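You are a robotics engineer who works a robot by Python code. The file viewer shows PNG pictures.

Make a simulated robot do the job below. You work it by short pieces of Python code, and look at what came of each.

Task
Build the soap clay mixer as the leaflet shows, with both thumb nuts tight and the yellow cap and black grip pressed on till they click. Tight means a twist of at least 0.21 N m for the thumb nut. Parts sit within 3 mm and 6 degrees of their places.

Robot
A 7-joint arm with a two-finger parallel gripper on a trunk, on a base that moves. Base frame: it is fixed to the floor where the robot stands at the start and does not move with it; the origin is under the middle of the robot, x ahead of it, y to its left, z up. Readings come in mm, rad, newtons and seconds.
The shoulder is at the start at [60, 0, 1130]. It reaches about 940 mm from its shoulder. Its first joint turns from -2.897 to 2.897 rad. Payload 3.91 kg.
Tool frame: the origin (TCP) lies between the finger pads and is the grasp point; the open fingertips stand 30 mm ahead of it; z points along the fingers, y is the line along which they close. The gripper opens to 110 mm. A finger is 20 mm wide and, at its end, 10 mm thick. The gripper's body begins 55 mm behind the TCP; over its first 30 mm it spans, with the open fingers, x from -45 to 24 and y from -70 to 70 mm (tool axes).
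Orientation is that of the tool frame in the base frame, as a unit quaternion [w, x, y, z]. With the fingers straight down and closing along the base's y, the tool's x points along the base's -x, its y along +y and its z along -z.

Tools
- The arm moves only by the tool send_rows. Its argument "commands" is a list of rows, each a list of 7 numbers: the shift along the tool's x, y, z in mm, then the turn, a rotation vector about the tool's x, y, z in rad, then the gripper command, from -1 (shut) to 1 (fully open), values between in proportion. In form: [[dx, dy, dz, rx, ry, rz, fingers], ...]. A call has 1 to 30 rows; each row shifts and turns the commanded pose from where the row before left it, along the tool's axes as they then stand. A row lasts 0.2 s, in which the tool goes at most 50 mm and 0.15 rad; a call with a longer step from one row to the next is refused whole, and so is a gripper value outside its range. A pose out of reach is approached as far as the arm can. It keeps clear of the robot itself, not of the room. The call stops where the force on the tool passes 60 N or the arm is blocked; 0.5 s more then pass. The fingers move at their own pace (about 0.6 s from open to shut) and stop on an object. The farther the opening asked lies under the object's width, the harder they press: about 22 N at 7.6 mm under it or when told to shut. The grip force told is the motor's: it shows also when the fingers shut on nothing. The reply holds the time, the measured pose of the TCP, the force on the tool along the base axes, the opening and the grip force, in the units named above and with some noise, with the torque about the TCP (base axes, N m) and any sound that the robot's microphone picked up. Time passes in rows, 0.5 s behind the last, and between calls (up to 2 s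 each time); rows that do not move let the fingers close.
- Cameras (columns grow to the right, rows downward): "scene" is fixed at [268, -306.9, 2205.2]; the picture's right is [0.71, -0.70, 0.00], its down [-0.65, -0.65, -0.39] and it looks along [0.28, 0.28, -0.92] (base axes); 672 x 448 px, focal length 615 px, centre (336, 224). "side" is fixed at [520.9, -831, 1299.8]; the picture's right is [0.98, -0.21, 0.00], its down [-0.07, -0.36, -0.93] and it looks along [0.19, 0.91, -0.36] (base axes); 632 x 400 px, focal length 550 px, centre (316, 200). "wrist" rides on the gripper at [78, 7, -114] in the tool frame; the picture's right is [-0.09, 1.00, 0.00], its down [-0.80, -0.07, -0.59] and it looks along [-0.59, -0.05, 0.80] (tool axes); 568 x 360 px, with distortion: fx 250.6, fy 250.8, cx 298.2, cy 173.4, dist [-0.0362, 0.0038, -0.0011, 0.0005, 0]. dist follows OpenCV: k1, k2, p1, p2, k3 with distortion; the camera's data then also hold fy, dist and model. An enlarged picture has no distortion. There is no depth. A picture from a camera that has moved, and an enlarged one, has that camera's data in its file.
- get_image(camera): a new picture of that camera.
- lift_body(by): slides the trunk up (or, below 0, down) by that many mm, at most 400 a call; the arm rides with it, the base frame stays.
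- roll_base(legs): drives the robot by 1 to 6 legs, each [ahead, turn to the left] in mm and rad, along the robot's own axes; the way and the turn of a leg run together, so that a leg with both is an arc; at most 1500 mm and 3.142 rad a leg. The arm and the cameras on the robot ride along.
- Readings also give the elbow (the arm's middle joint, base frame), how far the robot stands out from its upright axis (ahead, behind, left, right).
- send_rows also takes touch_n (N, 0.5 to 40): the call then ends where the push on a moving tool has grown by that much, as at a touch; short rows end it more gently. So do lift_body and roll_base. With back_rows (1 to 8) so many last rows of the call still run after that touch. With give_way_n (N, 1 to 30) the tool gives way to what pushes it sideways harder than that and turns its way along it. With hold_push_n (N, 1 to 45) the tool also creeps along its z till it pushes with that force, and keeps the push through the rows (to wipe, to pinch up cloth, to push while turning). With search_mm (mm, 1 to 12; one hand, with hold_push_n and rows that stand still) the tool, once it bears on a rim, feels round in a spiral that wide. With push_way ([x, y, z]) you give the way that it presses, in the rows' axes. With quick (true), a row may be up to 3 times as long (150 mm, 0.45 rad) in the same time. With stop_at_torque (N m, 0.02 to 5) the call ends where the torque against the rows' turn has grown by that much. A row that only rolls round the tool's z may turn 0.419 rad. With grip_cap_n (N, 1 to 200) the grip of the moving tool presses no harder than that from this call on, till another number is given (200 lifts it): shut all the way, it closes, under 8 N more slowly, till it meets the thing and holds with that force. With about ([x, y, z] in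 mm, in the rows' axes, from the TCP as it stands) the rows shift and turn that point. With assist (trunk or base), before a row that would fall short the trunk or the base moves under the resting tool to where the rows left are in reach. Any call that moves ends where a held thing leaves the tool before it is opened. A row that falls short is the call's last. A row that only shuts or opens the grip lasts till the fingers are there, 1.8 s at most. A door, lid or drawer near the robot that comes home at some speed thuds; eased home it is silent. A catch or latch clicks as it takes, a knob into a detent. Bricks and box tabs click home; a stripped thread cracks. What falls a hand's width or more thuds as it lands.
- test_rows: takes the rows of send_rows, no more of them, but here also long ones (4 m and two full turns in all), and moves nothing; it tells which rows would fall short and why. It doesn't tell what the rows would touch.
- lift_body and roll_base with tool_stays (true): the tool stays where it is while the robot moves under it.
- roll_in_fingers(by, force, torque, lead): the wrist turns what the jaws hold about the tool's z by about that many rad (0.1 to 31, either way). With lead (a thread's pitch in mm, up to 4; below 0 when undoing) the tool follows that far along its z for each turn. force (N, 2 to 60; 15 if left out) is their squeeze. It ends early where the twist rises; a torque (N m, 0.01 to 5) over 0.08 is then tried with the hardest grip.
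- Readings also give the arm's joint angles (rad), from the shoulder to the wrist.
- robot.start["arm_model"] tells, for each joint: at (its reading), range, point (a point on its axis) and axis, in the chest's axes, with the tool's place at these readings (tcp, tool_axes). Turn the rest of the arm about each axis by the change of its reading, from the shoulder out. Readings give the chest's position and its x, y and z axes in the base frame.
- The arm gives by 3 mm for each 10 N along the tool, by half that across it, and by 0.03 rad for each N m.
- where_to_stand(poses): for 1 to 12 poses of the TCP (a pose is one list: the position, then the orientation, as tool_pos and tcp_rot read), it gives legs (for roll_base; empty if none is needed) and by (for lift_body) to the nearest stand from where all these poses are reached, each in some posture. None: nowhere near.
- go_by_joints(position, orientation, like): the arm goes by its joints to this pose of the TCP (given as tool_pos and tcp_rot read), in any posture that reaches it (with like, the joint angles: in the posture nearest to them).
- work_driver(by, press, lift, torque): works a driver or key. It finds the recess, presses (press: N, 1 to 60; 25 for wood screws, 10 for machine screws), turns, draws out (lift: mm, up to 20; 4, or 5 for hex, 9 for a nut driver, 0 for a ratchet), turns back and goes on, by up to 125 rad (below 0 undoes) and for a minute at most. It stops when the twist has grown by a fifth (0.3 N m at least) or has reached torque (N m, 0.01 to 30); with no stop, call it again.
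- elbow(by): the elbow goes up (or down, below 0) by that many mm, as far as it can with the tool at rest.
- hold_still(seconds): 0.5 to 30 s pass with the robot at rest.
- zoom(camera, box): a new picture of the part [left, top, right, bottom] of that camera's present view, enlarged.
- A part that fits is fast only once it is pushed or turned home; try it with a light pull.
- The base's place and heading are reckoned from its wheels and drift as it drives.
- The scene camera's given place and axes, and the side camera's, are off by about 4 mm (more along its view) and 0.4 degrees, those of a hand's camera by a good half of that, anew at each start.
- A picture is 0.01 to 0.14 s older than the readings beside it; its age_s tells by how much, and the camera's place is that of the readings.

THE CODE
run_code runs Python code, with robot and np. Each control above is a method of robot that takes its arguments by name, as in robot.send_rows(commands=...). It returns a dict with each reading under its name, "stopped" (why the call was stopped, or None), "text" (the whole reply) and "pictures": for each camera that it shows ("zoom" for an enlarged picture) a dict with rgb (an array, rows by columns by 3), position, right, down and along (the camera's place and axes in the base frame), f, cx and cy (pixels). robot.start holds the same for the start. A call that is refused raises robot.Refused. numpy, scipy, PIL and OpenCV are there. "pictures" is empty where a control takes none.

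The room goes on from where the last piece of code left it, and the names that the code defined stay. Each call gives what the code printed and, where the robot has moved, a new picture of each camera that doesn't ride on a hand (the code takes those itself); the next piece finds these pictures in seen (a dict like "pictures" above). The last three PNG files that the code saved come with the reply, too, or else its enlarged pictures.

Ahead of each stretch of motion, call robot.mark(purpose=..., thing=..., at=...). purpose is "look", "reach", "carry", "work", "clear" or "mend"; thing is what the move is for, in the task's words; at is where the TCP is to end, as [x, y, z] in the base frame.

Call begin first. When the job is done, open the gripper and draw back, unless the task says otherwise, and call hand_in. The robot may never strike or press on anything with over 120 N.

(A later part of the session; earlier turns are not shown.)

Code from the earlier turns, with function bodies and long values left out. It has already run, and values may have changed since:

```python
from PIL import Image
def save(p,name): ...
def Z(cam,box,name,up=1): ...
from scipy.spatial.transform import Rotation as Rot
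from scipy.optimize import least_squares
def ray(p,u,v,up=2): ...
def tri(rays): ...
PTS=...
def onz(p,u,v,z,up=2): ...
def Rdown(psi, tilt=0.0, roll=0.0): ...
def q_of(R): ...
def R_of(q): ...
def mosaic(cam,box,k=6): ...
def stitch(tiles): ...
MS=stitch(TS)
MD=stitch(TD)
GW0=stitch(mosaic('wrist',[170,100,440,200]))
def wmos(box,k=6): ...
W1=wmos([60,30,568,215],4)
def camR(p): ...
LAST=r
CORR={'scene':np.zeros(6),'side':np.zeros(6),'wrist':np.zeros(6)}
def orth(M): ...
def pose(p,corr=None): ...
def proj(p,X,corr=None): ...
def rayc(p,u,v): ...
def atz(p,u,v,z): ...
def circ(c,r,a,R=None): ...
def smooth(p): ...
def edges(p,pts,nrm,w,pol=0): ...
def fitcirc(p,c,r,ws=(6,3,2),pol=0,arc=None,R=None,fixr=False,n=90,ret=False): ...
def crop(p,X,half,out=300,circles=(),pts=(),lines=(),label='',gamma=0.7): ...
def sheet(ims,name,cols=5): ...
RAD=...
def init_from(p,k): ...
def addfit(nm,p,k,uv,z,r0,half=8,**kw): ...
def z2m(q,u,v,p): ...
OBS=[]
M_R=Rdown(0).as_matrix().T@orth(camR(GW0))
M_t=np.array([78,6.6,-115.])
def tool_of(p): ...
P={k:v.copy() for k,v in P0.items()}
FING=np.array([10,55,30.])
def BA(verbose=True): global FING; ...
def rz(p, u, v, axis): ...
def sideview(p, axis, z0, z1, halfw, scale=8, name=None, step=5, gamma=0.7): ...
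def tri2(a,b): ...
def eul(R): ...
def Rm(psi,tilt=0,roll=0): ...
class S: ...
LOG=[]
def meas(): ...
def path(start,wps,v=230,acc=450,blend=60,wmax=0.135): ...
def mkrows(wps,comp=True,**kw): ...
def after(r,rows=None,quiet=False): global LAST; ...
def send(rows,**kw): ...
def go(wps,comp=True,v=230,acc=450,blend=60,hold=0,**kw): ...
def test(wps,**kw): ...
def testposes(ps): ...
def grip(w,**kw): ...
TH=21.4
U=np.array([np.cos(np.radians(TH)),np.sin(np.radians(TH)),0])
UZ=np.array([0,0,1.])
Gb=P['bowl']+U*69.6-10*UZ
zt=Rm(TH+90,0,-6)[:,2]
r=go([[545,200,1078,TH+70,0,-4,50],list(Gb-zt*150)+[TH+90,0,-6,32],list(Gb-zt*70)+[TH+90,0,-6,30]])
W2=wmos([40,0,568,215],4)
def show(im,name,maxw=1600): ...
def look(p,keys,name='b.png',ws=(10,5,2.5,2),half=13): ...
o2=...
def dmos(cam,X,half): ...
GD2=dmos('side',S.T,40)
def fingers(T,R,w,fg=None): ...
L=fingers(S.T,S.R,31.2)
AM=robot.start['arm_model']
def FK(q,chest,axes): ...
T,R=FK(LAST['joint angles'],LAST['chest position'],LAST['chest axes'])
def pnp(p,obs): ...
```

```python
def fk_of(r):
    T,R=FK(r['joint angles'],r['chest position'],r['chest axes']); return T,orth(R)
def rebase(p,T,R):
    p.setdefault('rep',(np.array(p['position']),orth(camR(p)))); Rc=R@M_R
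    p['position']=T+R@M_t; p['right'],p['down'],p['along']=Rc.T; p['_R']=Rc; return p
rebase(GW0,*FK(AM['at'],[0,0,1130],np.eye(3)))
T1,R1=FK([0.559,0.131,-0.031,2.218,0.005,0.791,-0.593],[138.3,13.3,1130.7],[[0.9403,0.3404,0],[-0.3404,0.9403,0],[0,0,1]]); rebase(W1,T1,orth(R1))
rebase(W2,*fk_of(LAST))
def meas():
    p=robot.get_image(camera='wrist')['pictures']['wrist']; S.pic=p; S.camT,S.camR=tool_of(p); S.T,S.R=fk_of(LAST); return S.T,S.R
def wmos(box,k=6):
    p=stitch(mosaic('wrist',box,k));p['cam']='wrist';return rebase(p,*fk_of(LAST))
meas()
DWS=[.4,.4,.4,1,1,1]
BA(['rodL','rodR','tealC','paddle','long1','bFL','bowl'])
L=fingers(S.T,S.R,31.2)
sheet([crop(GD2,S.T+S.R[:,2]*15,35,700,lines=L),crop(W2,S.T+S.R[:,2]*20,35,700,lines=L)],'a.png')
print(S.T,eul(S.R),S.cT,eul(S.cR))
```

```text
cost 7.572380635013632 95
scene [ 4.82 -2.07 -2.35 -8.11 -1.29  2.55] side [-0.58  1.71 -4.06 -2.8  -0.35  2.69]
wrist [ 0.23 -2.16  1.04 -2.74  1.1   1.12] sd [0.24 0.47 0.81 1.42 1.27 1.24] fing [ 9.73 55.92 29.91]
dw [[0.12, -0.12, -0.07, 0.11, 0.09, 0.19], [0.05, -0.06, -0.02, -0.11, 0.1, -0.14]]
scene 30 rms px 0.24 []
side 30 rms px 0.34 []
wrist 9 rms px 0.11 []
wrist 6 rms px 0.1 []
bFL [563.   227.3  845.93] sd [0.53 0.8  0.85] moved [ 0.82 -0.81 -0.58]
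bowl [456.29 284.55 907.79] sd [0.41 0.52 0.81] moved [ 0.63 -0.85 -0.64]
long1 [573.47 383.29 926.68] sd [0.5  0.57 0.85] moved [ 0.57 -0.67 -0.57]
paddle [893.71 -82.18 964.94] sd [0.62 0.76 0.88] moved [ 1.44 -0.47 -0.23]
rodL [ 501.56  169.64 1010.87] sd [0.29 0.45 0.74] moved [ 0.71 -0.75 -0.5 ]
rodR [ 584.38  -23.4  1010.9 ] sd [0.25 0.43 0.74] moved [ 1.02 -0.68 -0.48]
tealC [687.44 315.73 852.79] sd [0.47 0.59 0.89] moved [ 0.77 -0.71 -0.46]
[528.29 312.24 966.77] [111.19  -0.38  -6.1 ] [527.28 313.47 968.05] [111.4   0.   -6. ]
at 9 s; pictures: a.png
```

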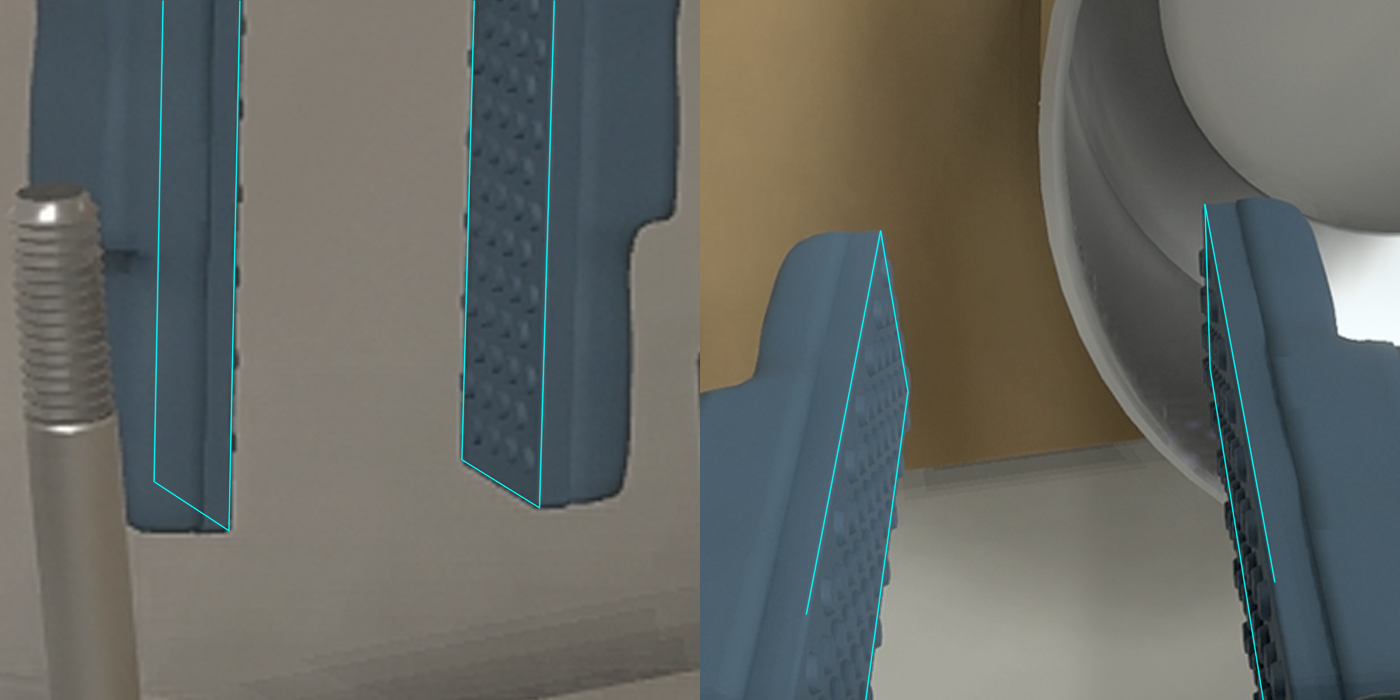

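```python
Z0=P['bowl'][2]-75.05; print(Z0)
Gb=P['bowl']+U*69.6-10*UZ
r=go([list(Gb)+[TH+90,0,-6,24]],v=120)
print(S.T-Gb)
if np.linalg.norm(S.T-Gb)<2: r=grip(0)
Wb=wmos([150,0,568,250],3); show(Wb['rgb'],'a.png')
```

```text
832.7421780191703
t10.1 at [520.8  309.92 898.54] [111.53   0.39  -5.79] | off [ 0.72 -1.25 -0.53] [ 0.05 -0.1  -0.09] | F [2.0, -0.2, 1.3] M [0.03, 0.01, -0.01] w 25.2 1.6 | None ["joints allow a turn about the tool's z of: [5.236, -2.618]"]
[-0.3  -0.03  0.75]
t11.0 at [520.95 309.09 898.29] [111.7   -0.03  -5.82] | off [ 0.87 -2.09 -0.78] [-0.35 -0.22  0.08] | F [1.0, 0.1, 0.0] M [-0.19, -0.08, 0.12] w 3.7 21.8 | None ['mean force: [0.96, 0.0, 0.91]', "joints allow a turn about the tool's z of: [5.236, -2.618]"]
at 11 s; pictures: scene, side, a.png
```

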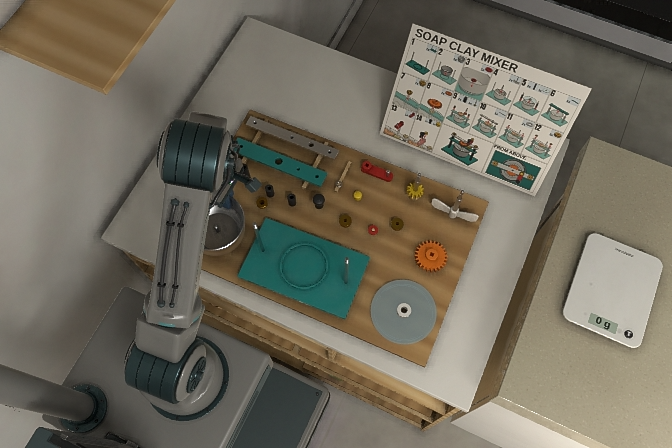

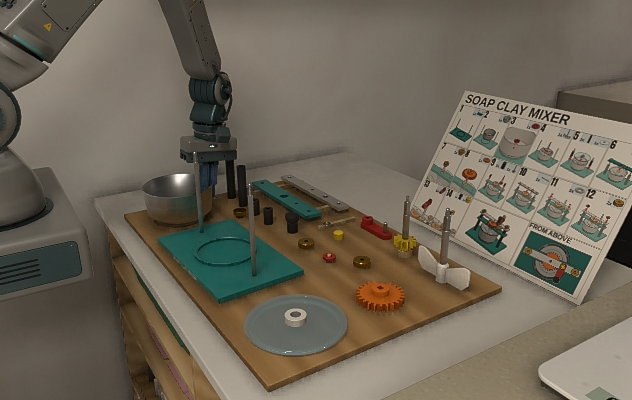

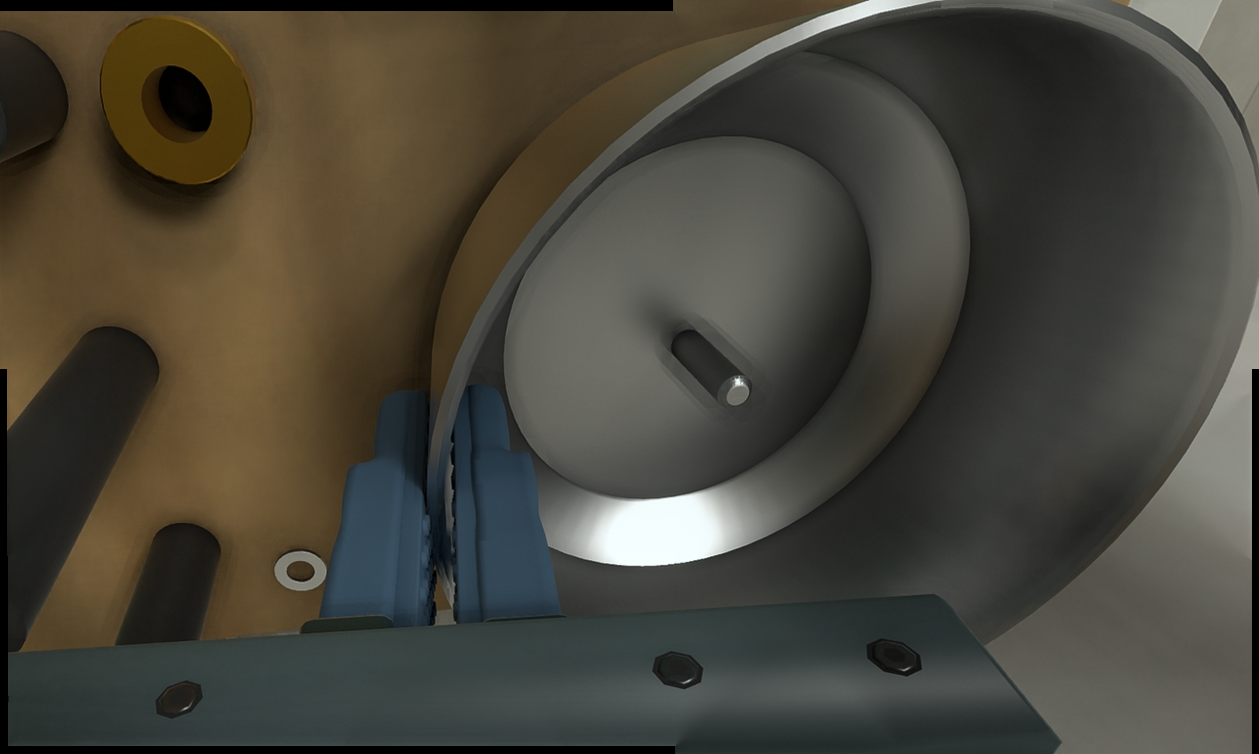

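```python
C=(P['rodL']+P['rodR'])/2; ZB=Z0+14; print(C)
offb=S.T-P['bowl']; dst=np.array([C[0]+offb[0],C[1]+offb[1],0]); o=[TH+90,0,-6,0]
robot.mark(purpose='carry',thing='bowl',at=[float(dst[0]),float(dst[1]),912.5])
r=go([[S.T[0],S.T[1],1112]+o,[dst[0],dst[1],1112]+o,[dst[0],dst[1],932]+o],blend=55,v=200,acc=350,hold=2)
Wb=wmos([100,0,568,250],3); show(Wb['rgb'],'a.png')
Db=dmos('side',[C[0],C[1],895],85); show(Db['rgb'],'b.png')
```

```text
[ 542.97   73.12 1010.88]
t15.2 at [607.36  98.65 932.27] [111.23   0.19  -5.66] | off [ 0.6  -1.08 -0.51] [-0.05 -0.47 -0.09] | F [0.7, -0.8, -4.3] M [0.08, -0.25, 0.0] w 3.5 22.4 | None ['mean force: [0.28, -0.05, -4.19]', "joints allow a turn about the tool's z of: [5.76, -2.269]"]
at 15 s; pictures: scene, side, a.png, b.png
```

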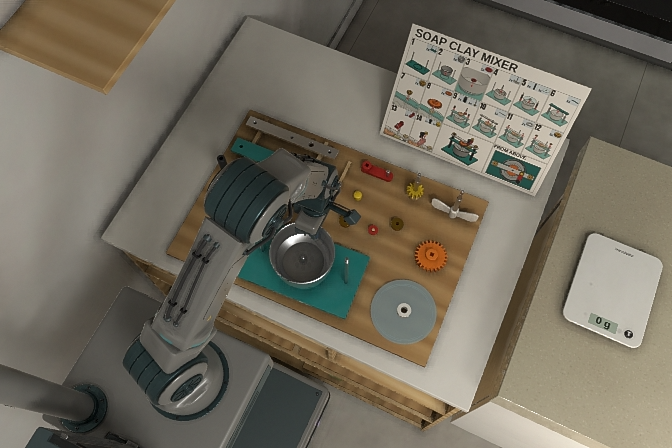

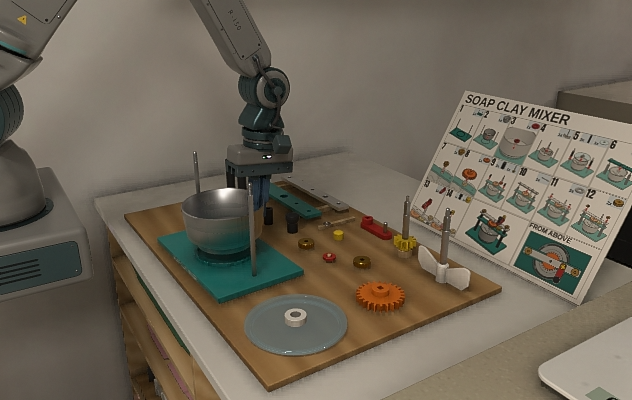

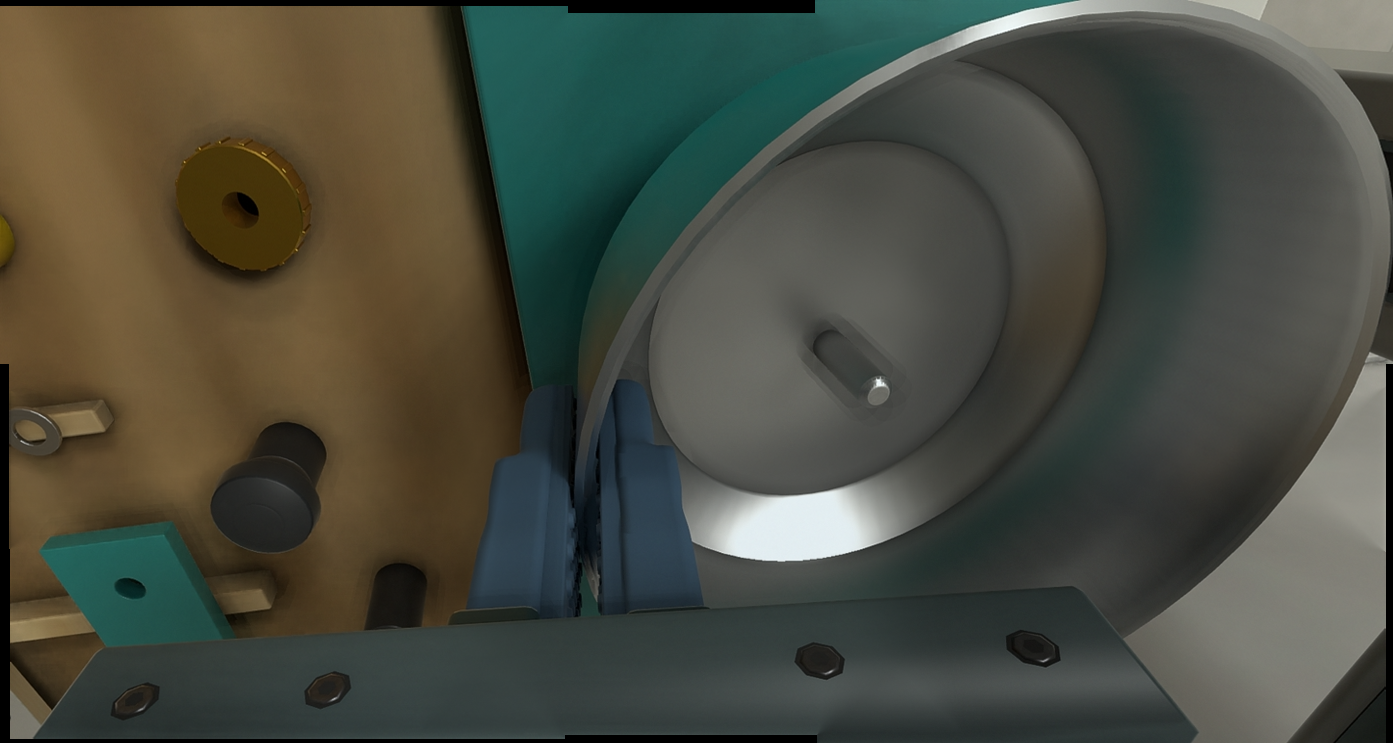

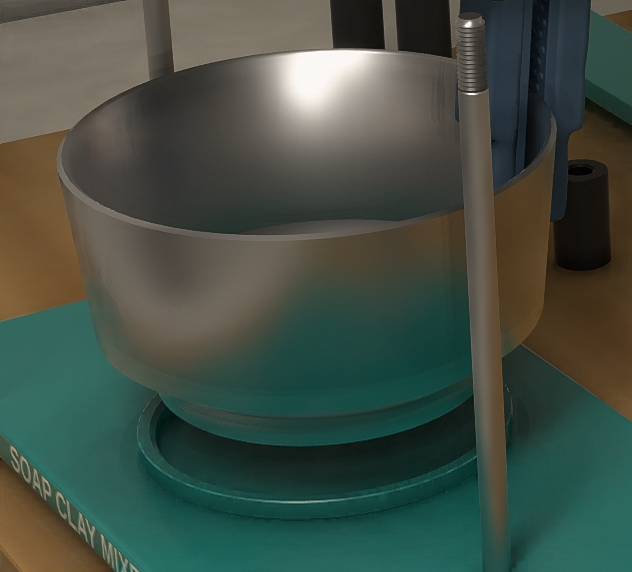

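```python
def fitbody(items,c,tv=(0,0),ws=(8,4,2,2),fixtilt=False,zprior=None,n=60):
    # items: (pic, radius, height along axis, arc or None); returns centre, R
    c=np.array(c,float); tv=np.array(tv,float)
    Rof=lambda tv:Rot.from_rotvec([tv[0],tv[1],0]).as_matrix()
    for w in ws:
        R=Rof(tv); D=[]
        for p,r,h,arc in items:
            a=np.linspace(0,2*np.pi,n,endpoint=False) if arc is None else np.concatenate([np.radians(np.linspace(*q,n//len(np.atleast_2d(arc)))) for q in np.atleast_2d(arc)])
            Pp=proj(p,circ(c+R[:,2]*h,r,a,R)); T=proj(p,circ(c+R[:,2]*h,r,a+1e-3,R))-Pp; N=np.stack([T[:,1],-T[:,0]],-1); N/=np.linalg.norm(N,axis=1)[:,None]
            o,Rc=pose(p); sc=p['f']/((c-o)@Rc[:,2])/3.0
            E,m,ok=edges(p,Pp,N,max(2,round(w*max(sc,1)*4)/4)); H,W=p['rgb'].shape[:2]; ok&=(Pp[:,0]>15)&(Pp[:,0]<W-15)&(Pp[:,1]>15)&(Pp[:,1]<H-15)
            D.append((p,r,h,a,E,N,np.minimum(m/(np.median(m)+1e-6),1)*ok/max(sc,1)))
        def res(x,split=False):
            R=Rof(tv+(0 if fixtilt else x[3:]*1e-2)); out=[((proj(p,circ(c+x[:3]+R[:,2]*h,r,a,R))-E)*N).sum(1)*wt for p,r,h,a,E,N,wt in D]
            if split: return out
            out.append(x*1e-3)
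            if zprior is not None: out.append(np.ones(20)*(c[2]+x[2]-zprior)*1.0)
            return np.concatenate(out)
        s=least_squares(res,np.zeros(5),loss='cauchy',f_scale=max(.4,w/8)); err=[round(float(np.median(np.abs(e))),2) for e in res(s.x,True)]
        c=c+s.x[:3]; tv=tv+(0 if fixtilt else s.x[3:]*1e-2)
    print('body',c,'tilt deg',np.degrees(tv),'err',err); return c,Rof(tv)
Sb=dmos('scene',[C[0],C[1],910],85)
c,R=fitbody([(Db,71.95,0,None),(Sb,71.95,0,None),(Sb,47.08,-63.8,(-20,140)),(Sb,62.98,-53.5,(-20,150)),(Wb,47.08,-63.8,(60,330)),(Wb,62.98,-53.5,(120,260))],[C[0],C[1],940.5],ws=(12,8,4,2,2))
foot=c-75*R[:,2]; print('foot',foot,foot-C)
cs=[(c,71.95,R),(c-63.8*R[:,2],47.08,R),(foot,50,R)]
sheet([crop(p,c-30*UZ,95,520,circles=cs) for p in(Db,Sb,Wb)],'a.png')
# ring centre from the stored pictures
cr,_=fitbody([(MS,55.9,0,(-40,130)),(MD,55.9,0,(10,200)),(W1,55.9,0,(-60,60))],[C[0],C[1],852],fixtilt=True,ws=(4,2,2));print(cr-C)
```

```text
body [543.74  72.79 941.74] tilt deg [ 1.04 -0.18] err [0.0, 0.24, 0.24, 0.24, 0.55, 0.24]
foot [543.97  74.15 866.75] [   1.01    1.03 -144.13]
body [542.95  72.71 852.8 ] tilt deg [0. 0.] err [0.21, 0.13, 0.25]
[  -0.02   -0.41 -158.08]
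at 15 s; pictures: a.png
```

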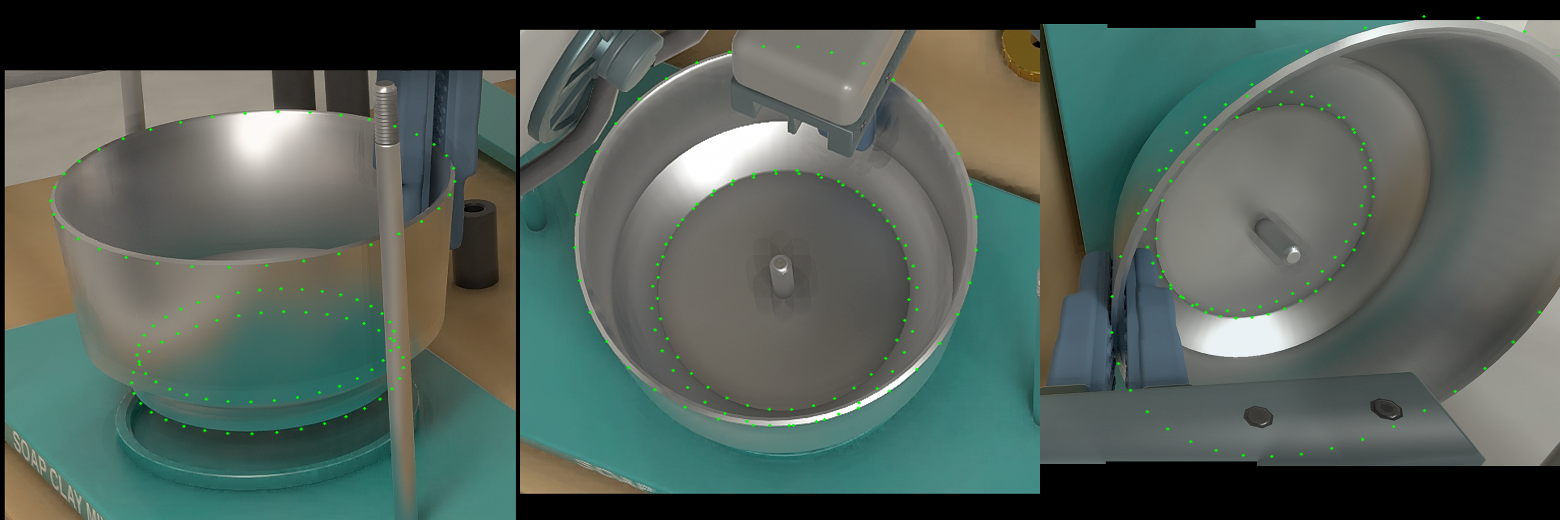

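```python
def aligned(pt,Rb,target,Rt=np.eye(3)):
    # tool pose that brings the held point pt (body axes Rb) to target with axes Rt
    D=Rt@Rb.T; T=np.array(target,float)+D@(S.T-pt); e=eul(D@S.R); return list(T)+list(e)
def up(q,dz,w=None): return [q[0],q[1],q[2]+dz]+list(q[3:6])+[S.w if w is None else w]
C=np.array([542.96,72.95,ZB])
q=aligned(foot,R,C); print(q)
r=go([up(q,10),up(q,-2)],v=25,acc=100,blend=3,touch_n=6)
print(S.T-q[:3])
Db=dmos('side',[C[0],C[1],885],85); show(Db['rgb'],'b.png');Sb=dmos('scene',[C[0],C[1],900],85)
c,R=fitbody([(Db,71.95,0,None),(Sb,71.95,0,None),(Sb,47.08,-63.8,(-20,140)),(Sb,62.98,-53.5,(-20,150))],C+75*UZ,ws=(8,4,2,2));print(c-75*R[:,2]-C)
```

```text
[np.float64(606.5489901562714), np.float64(98.6392144403288), np.float64(911.6017409309662), np.float64(111.2323454194411), np.float64(-0.7121676607878171), np.float64(-6.202527141458694)]
t17.3 at [607.6   99.24 911.24] [111.27  -0.64  -6.51] | off [0. 0. 0.] [0. 0. 0.] | F [-0.6, 0.4, -2.6] M [0.09, -0.18, -0.02] w 3.5 21.9 | stopped in row 6: the force on the tool changed by as much as was asked; the commanded pose now lies on the row's line, as far along as the tool got ["joints allow a turn about the tool's z of: [5.76, -2.269]", "stopped in row 6: the force on the tool changed by as much as was asked; the commanded pose now lies on the row's line, as far along as the tool got"]
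[ 1.05  0.61 -0.36]
body [543.87  73.23 922.35] tilt deg [-0.15  0.35] err [0.2, 0.09, 0.09, 0.01]
[0.46 0.09 0.61]
at 17 s; pictures: scene, side, b.png
```

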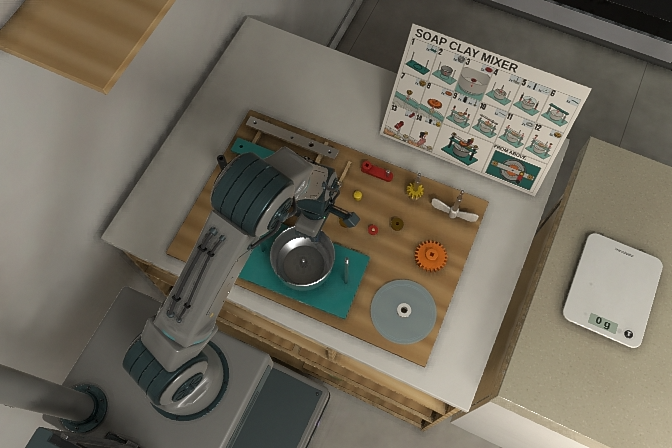

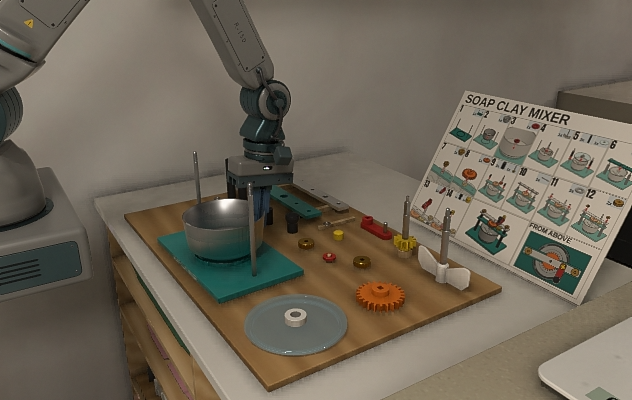

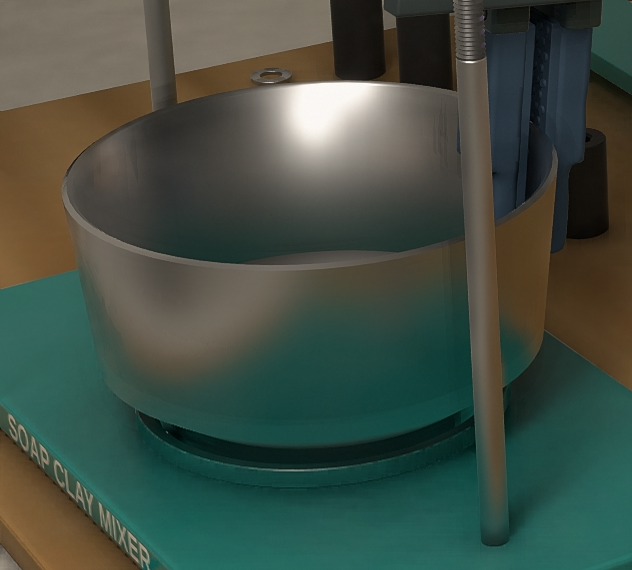

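```python
import re
S.cT=np.array([606.75,98.5,911.1]); S.cR=Rot.from_rotvec(np.radians([-0.05,0.37,0.04])).as_matrix()@Rm(111.23,-0.71,-6.20)
def after(r,rows=None,quiet=False):
    global LAST
    LAST=r; meas(); st=r['stopped']
    if rows is not None:
        m=re.search(r'row (\d+)',st) if st else None; n=int(m.group(1)) if m else len(rows)
        for i,w in enumerate(rows[:n]):
            fr=1.0
            if st and i==n-1:
                d=S.cR@np.array(w[:3]); fr=(S.T-S.cT)@d/(d@d) if d@d>1e-6 else 0.5
            S.cT=S.cT+fr*(S.cR@np.array(w[:3])); S.cR=S.cR@Rot.from_rotvec(np.clip(fr,0,1)*np.array(w[3:6])).as_matrix()
        S.w=(rows[n-1][6]+1)*55
    dT=S.T-S.cT; dR=Rot.from_matrix(S.R@S.cR.T).as_rotvec()
    if rows is None or (st and 'line' not in st): S.cT=S.T.copy(); S.cR=S.R.copy()
    elif np.linalg.norm(r['ft_force'])<2 and np.linalg.norm(r['moment'])<0.1:
        S.cT=S.cT+0.25*dT; S.cR=Rot.from_rotvec(0.2*dR).as_matrix()@S.cR
    LOG.append((r['tool_pos'],r['tcp_rot'],S.T.copy(),S.R.copy(),r['joint angles'],r['chest position']))
    ex=[l for l in r['text'].split('\n') if l.split(':')[0] not in('t','tool_pos','tcp_rot','ft_force','moment','grip_width','grip_force','joint angles','elbow','trunk travel left (down, up)','robot x, y, heading','stands out','chest position','chest axes',"joints allow a turn about the tool's z of") and l!=st]
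    if not quiet: print(f"t{r['t']} at",S.T,eul(S.R),'| off',dT,np.degrees(dR),'| read-fk',np.array(r['tool_pos'])-S.T,'| F',r['ft_force'],'M',r['moment'],'w',r['grip_width'],r['grip_force'],'|',st,ex)
    return r
def go(wps,comp=False,v=230,acc=450,blend=60,hold=0,pre=(),post=(),**kw):
    rows,Q=mkrows(wps,comp,v=v,acc=acc,blend=blend); rows=[[0,0,0,0,0,0,w/55-1] for w in pre]+rows+[[0,0,0,0,0,0,rows[-1][6]]]*hold+[[0,0,0,0,0,0,w/55-1] for w in post]
    return send(rows,**kw)
def cur(): return list(S.cT)+list(eul(S.cR))+[S.w]
for k in('cap','grip','redpeg'): P[k]=tri2(*PTS[k])
c,_=fitbody([(MS,10.9,0,(-30,130)),(MD,10.9,0,(0,180)),(W1,10.9,0,(-60,120)),(MS,4.8,0,(-30,130))],[723.8,23,843.8],fixtilt=True,ws=(3,2,2))
sheet([crop(p,c,15,350,circles=[(c,10.9),(c,4.8)]) for p in(MS,MD,W1)],'a.png'); P['red']=c
TB=np.degrees(np.arctan2(*(P['rodL']-P['rodR'])[[1,0]]))-90; print(TB)
```

```text
body [723.5   23.43 843.58] tilt deg [0. 0.] err [0.0, 0.0, 0.0, 0.17]
23.221252335646795
at 17 s; pictures: a.png
```

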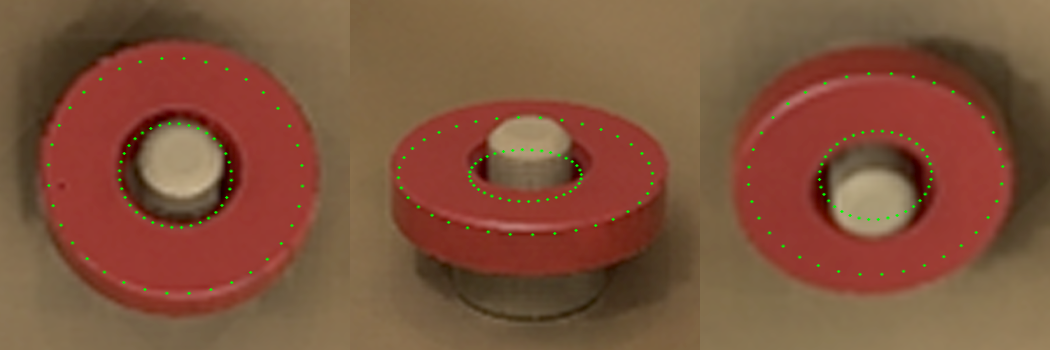

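```python
c,_=fitbody([(MS,11.85,0,(-30,130)),(MD,11.85,0,(0,180)),(W1,11.85,0,(-60,120)),(MS,5.25,0,None),(MD,5.25,0,None)],[723.8,23.4,844.6],fixtilt=True,ws=(2,2,2))
P['red']=c
robot.mark(purpose='clear',thing='bowl',at=[613,101,975])
q0=cur(); zt=S.cR[:,2]
grip(22)
robot.mark(purpose='reach',thing='red washer',at=[float(c[0]),float(c[1]),float(c[2]-5.3+30)])
Gr=[c[0],c[1],c[2]-5.3+30,TB,0,0,36]
r=go([list(S.cT-zt*75)+q0[3:6]+[22],[c[0],c[1],975,TB+8,0,0,36],up(Gr,25,36),Gr],blend=[25,60,5])
Wr=wmos([100,0,500,215],4); show(Wr['rgb'],'a.png')
Dr=dmos('side',c,30)
sheet([crop(p,c,28,500,circles=[(c,11.85)],lines=fingers(S.T,S.R,r['grip_width'])) for p in(Dr,Wr)],'b.png')
```

```text
body [723.81  23.32 844.78] tilt deg [0. 0.] err [0.08, 0.22, 0.0, 0.0, 0.4]
t17.9 at [606.8   97.37 910.74] [111.3   -0.7   -6.59] | off [ 0.05 -1.13 -0.36] [-0.09 -0.    0.03] | read-fk [-1.4  -0.17 -0.74] | F [0.1, 0.4, -0.4] M [0.02, 0.03, -0.02] w 21.9 0.0 | None ['mean force: [-0.26, -0.08, -0.9]']
t21.8 at [722.64  23.4  868.81] [23.12 -0.23 -0.09] | off [-1.18  0.08 -0.66] [-0.01  0.25 -0.1 ] | read-fk [ 0.06 -0.1  -1.21] | F [0.0, 0.2, 0.0] M [0.01, -0.02, 0.0] w 35.9 0.1 | None []
at 22 s; pictures: scene, side, a.png, b.png
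```

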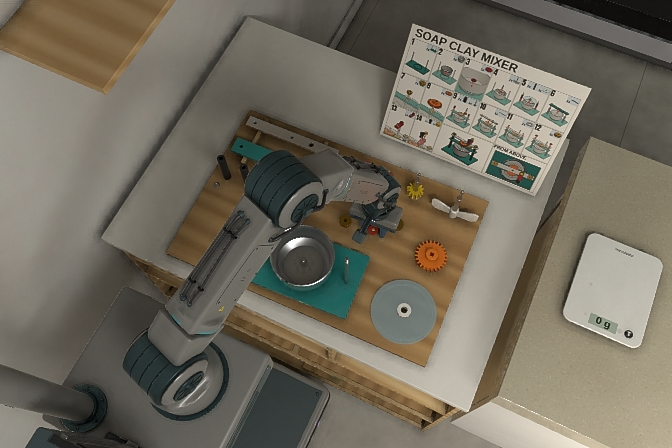

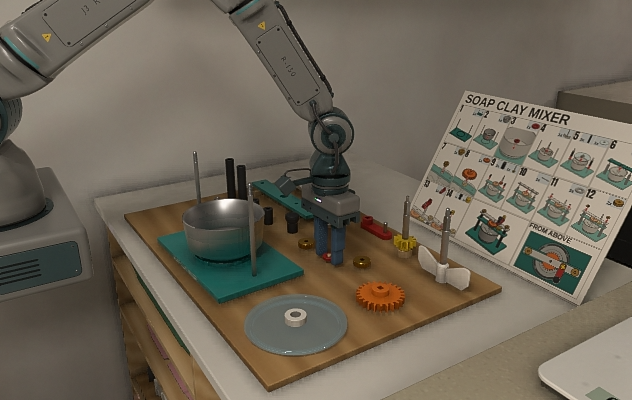

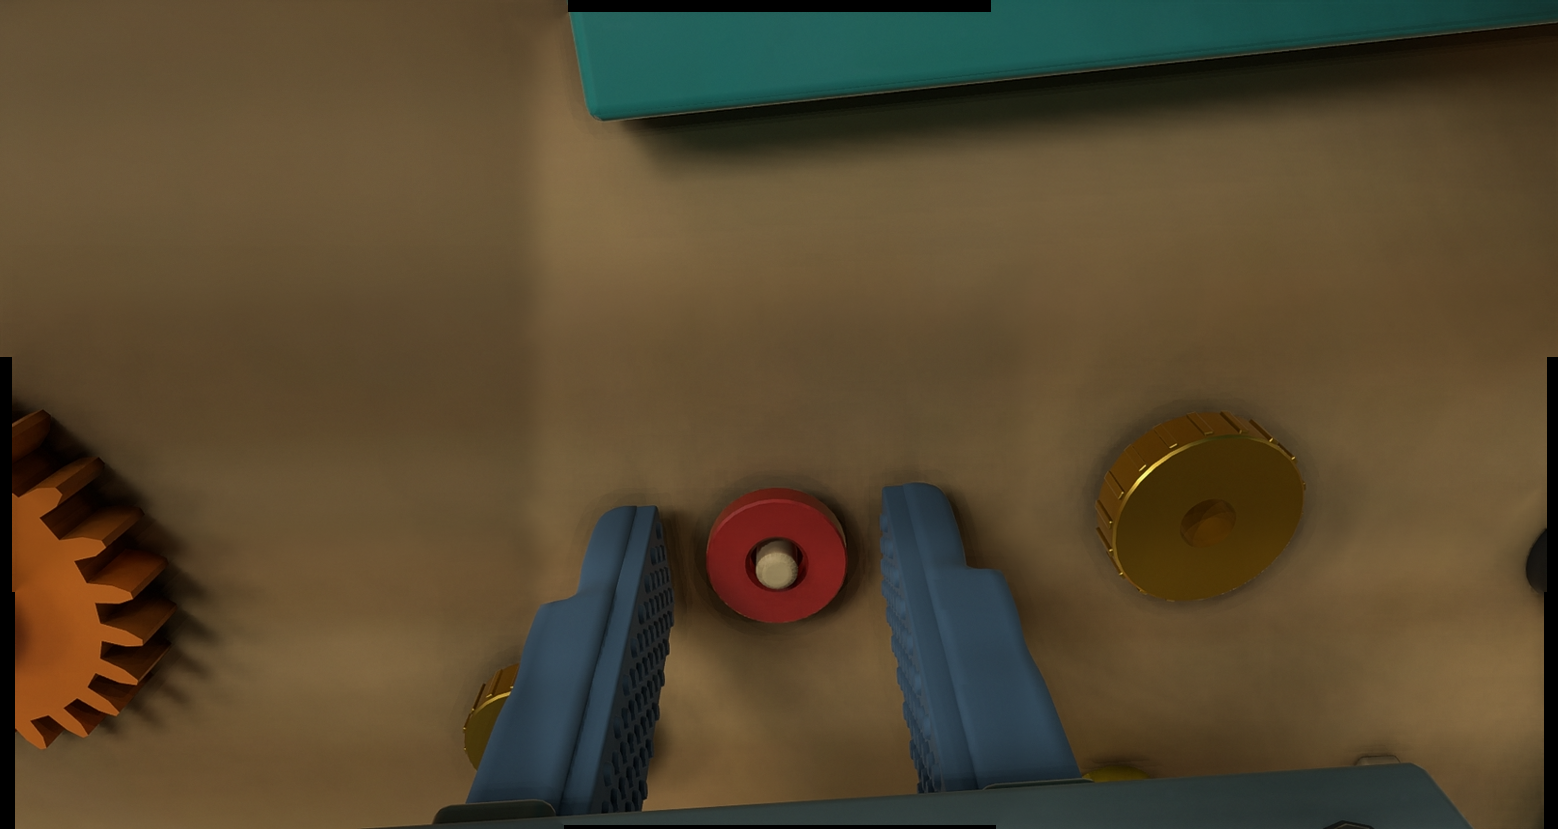

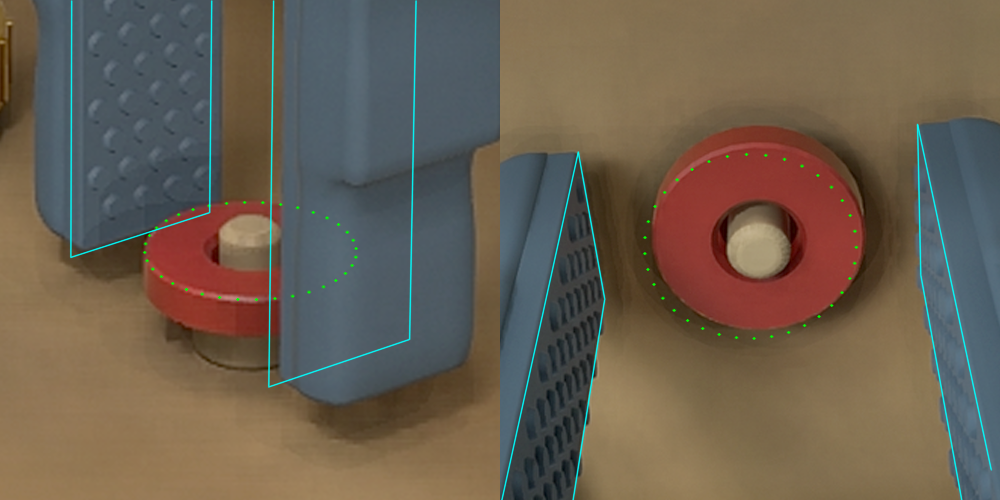

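```python
r=grip(0)
Wr=wmos([240,110,350,180],6)
c1,r1,e=fitcirc(Wr,P['red']-[1.3,0,0.6],5.25,ws=(14,8,4,3)); print(c1,r1,e,'in tool',S.R.T@(c1-S.T))
Sb=dmos('scene',[C[0],C[1],900],85);Db=dmos('side',[C[0],C[1],885],85)
cb,R=fitbody([(Db,71.95,0,None),(Sb,71.95,0,None),(Sb,47.08,-63.8,(-20,140)),(Sb,62.98,-53.5,(-20,150))],C+75*UZ,ws=(8,4,2,2));print(cb-75*R[:,2]-C)
PIN=np.array([cb[0],cb[1],cb[2]-35.5])
robot.mark(purpose='carry',thing='red washer',at=[float(PIN[0]),float(PIN[1]),float(cb[2]-63.8+30)])
o=[TB,0,0,0]
r=go([[S.cT[0],S.cT[1],985]+o,[PIN[0],PIN[1],985]+o,[PIN[0],PIN[1],PIN[2]+30+35]+o],blend=[45,25])
Wr=wmos([150,0,450,215],5); show(Wr['rgb'],'a.png')
```

```text
t22.3 at [723.47  22.37 869.38] [23.05 -0.21  0.  ] | off [-0.05 -0.96  0.07] [-0.08  0.14 -0.15] | read-fk [-0.27  1.13  0.72] | F [-0.9, -0.2, 0.3] M [-0.01, 0.03, -0.01] w 23.2 22.0 | None ['mean force: [-0.11, 0.01, 0.22]']
[723.59  23.35 844.18] 4.6299342144929545 0.4171476939042216 in tool [-0.58  0.85 25.2 ]
body [543.47  72.94 922.07] tilt deg [ 0.08 -0.04] err [0.12, 0.06, 0.25, 0.19]
[0.56 0.1  0.33]
t24.7 at [543.58  72.46 951.68] [23.22 -0.2  -0.03] | off [ 0.11 -0.48  0.11] [-0.06  0.2  -0.  ] | read-fk [-0.08  0.04 -1.18] | F [0.2, 0.4, 1.1] M [-0.04, -0.03, 0.02] w 23.2 22.2 | None []
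at 25 s; pictures: scene, side, a.png
```

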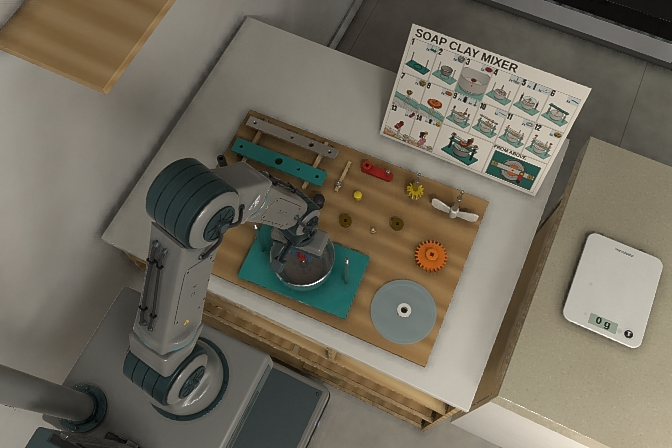

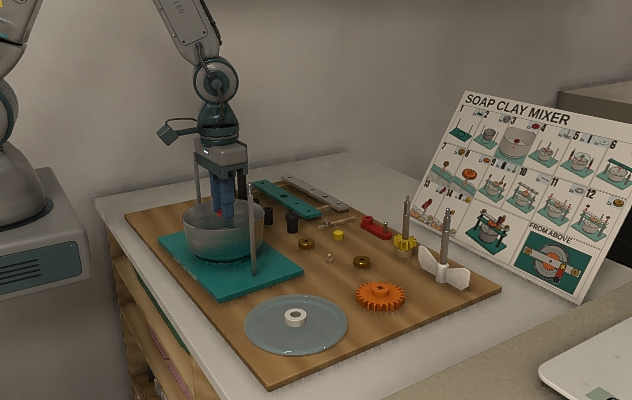

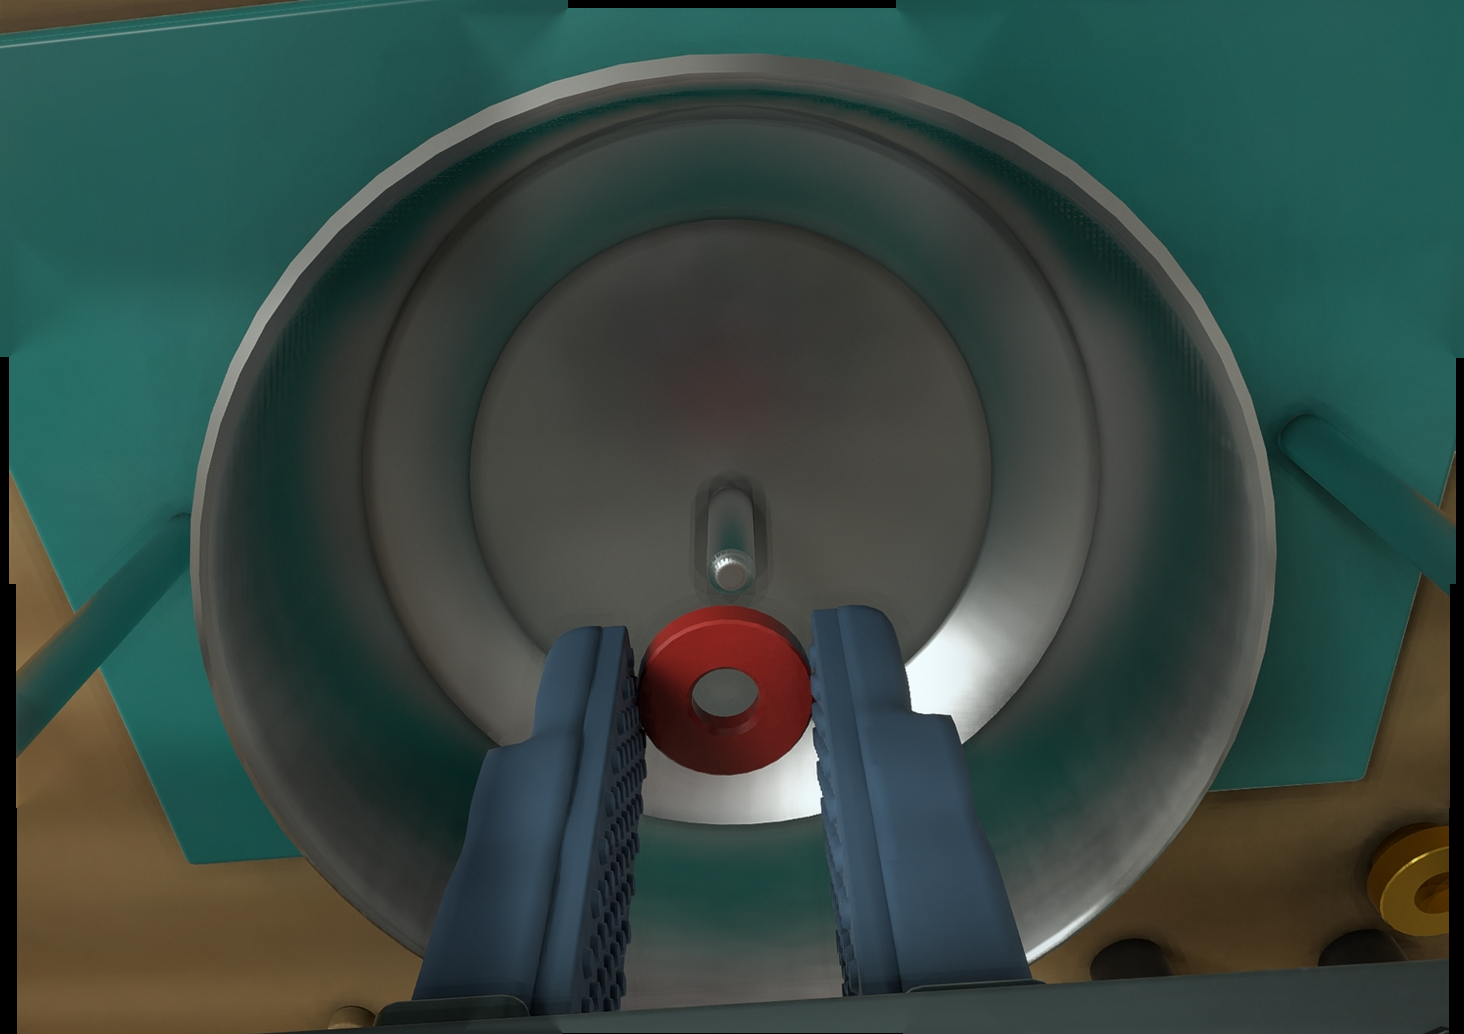

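```python
cw,_=fitbody([(Wr,71.95,0,(100,300)),(Wr,47.08,-63.8,(60,340)),(Wr,62.98,-53.5,(100,300))],cb,fixtilt=True,ws=(6,4,2,2)); dl=cb-cw; print('true - fk',dl,'true - cmd',S.T+dl-S.cT)
Wr['position']=Wr['position']+dl
Dr=dmos('side',S.T-25*UZ,30)
cr,Rr=fitbody([(Wr,11.85,0,(-50,100)),(Wr,5.25,0,None),(Dr,11.85,0,(120,200))],S.T+dl-24.7*UZ,fixtilt=True,ws=(4,3,2,2))
print(cr-PIN)
sheet([crop(p,cr,25,600,circles=[(cr,11.85),(cr,5.25),(PIN,2)],lines=fingers(S.T+dl,S.R,r['grip_width'])) for p in(Dr,Wr)],'b.png')
```

```text
body [542.92  73.35 921.96] tilt deg [0. 0.] err [0.11, 0.35, 0.53]
true - fk [ 0.54 -0.41  0.11] true - cmd [ 0.63 -0.77  0.19]
body [544.28  72.06 926.74] tilt deg [0. 0.] err [0.1, 0.58, 0.23]
[ 0.81 -0.89 40.17]
at 25 s; pictures: b.png
```

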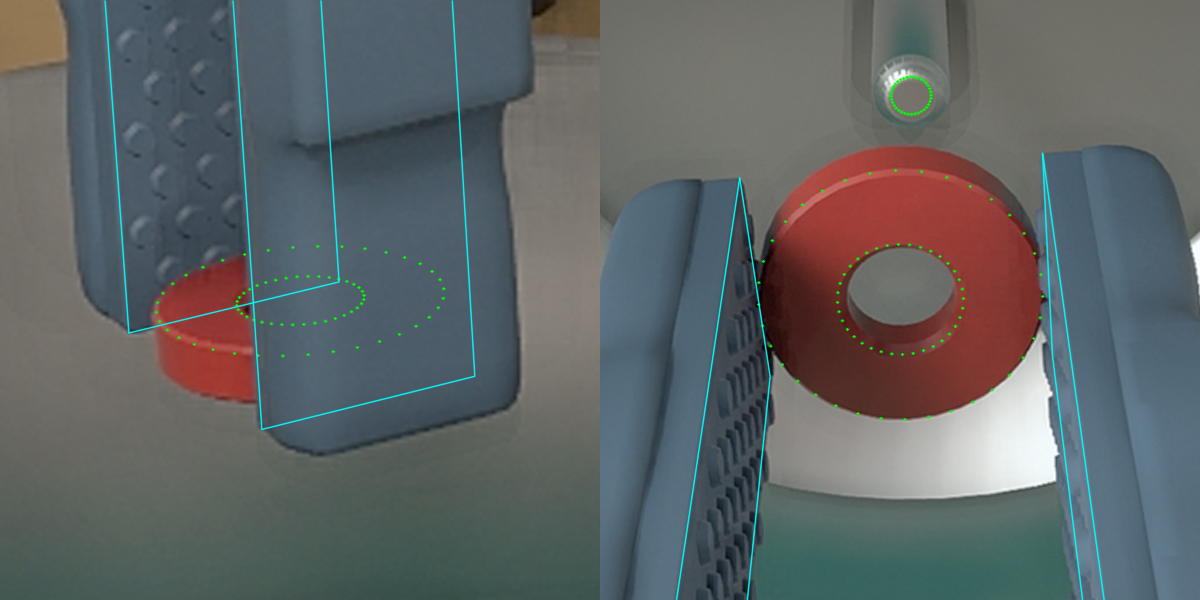

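```python
def rel(dx=0,dy=0,dz=0,dpsi=0,w=None,base=None):
    q=list(cur() if base is None else base); return [q[0]+dx,q[1]+dy,q[2]+dz,q[3]+dpsi,q[4],q[5],q[6] if w is None else w]
d=PIN-cr; b=rel(d[0],d[1],cb[2]-63.8+5-cr[2])
r=go([up(b,45),up(b,32)],v=100,blend=8)
r=go([up(b,-2)],v=25,acc=200,touch_n=3)
print(S.cT-b[:3],S.T-b[:3])
Wr=wmos([240,110,350,180],6); show(Wr['rgb'],'a.png')
```

```text
t25.8 at [543.23  73.54 920.23] [23.16 -0.16 -0.02] | off [ 0.54 -0.16  0.09] [-0.03  0.12 -0.07] | read-fk [-1.13 -0.04 -2.23] | F [0.1, 0.3, -0.3] M [0.01, 0.0, 0.0] w 23.2 22.1 | None []
t28.2 at [542.98  73.83 887.06] [23.12 -0.15 -0.  ] | off [ 0.29  0.13 -0.  ] [-0.04  0.1  -0.11] | read-fk [-0.98 -1.43 -0.86] | F [-0.2, 0.7, 0.7] M [0.03, -0.01, -0.01] w 23.2 21.6 | stopped in row 8: the force on the tool changed by as much as was asked; the commanded pose now lies on the row's line, as far along as the tool got []
[ 0.08  0.03 -1.07] [ 0.29  0.13 -1.07]
at 28 s; pictures: scene, side, a.png
```

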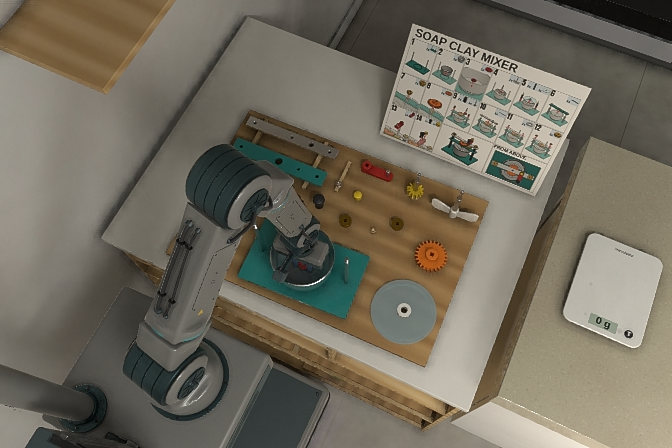

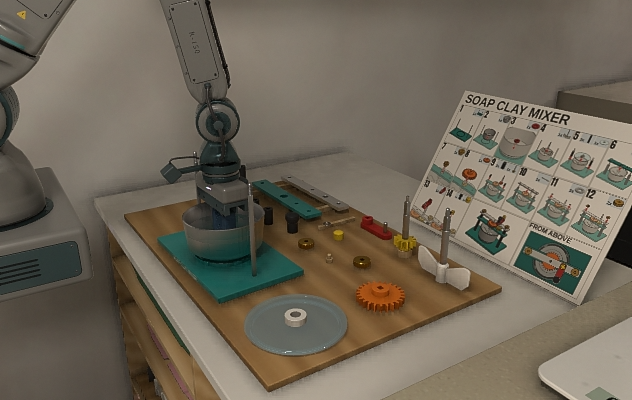

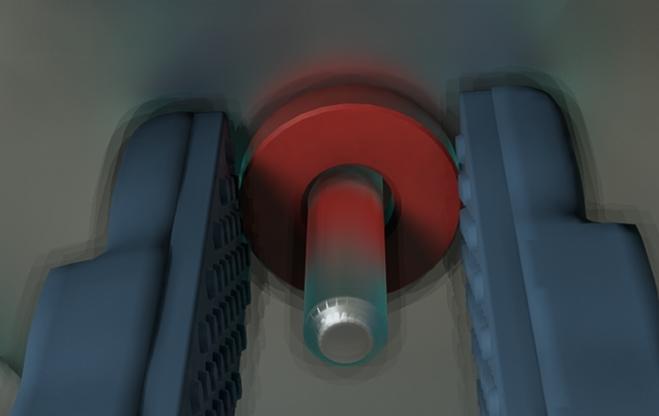

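```python
robot.mark(purpose='clear',thing='red washer',at=[543,73,1000])
grip(33)
pp=P['paddle']; Gp=[pp[0],pp[1],928,TH,0,0,30]
robot.mark(purpose='reach',thing='paddle',at=[float(x) for x in Gp[:3]])
r=go([rel(dz=135),up(Gp,100,34),Gp],blend=[50,35])
Wp=wmos([100,0,500,215],4); show(Wp['rgb'],'a.png')
Dp=dmos('side',pp-40*UZ,60)
sheet([crop(p,pp-45*UZ,50,600,circles=[(pp,2),(pp-39*UZ,6)],lines=fingers(S.T,S.R,r['grip_width'])) for p in(Dp,Wp)],'b.png')
```

```text
t28.8 at [543.    73.83 887.2 ] [23.12 -0.15 -0.  ] | off [0.24 0.1  0.14] [-0.03  0.07 -0.08] | read-fk [-1.   -1.43 -0.9 ] | F [0.8, 0.0, 0.1] M [0.01, -0.02, 0.0] w 33.0 0.1 | None ['mean force: [-0.01, -0.14, 0.44]']
t32.5 at [893.21 -81.57 928.36] [21.82 -0.02  0.3 ] | off [-0.5   0.61  0.36] [-0.29 -0.09  0.42] | read-fk [-0.11 -1.63 -0.06] | F [-0.7, 0.2, -0.5] M [-0.04, 0.01, 0.01] w 30.1 0.1 | None []
at 32 s; pictures: scene, side, a.png, b.png
```

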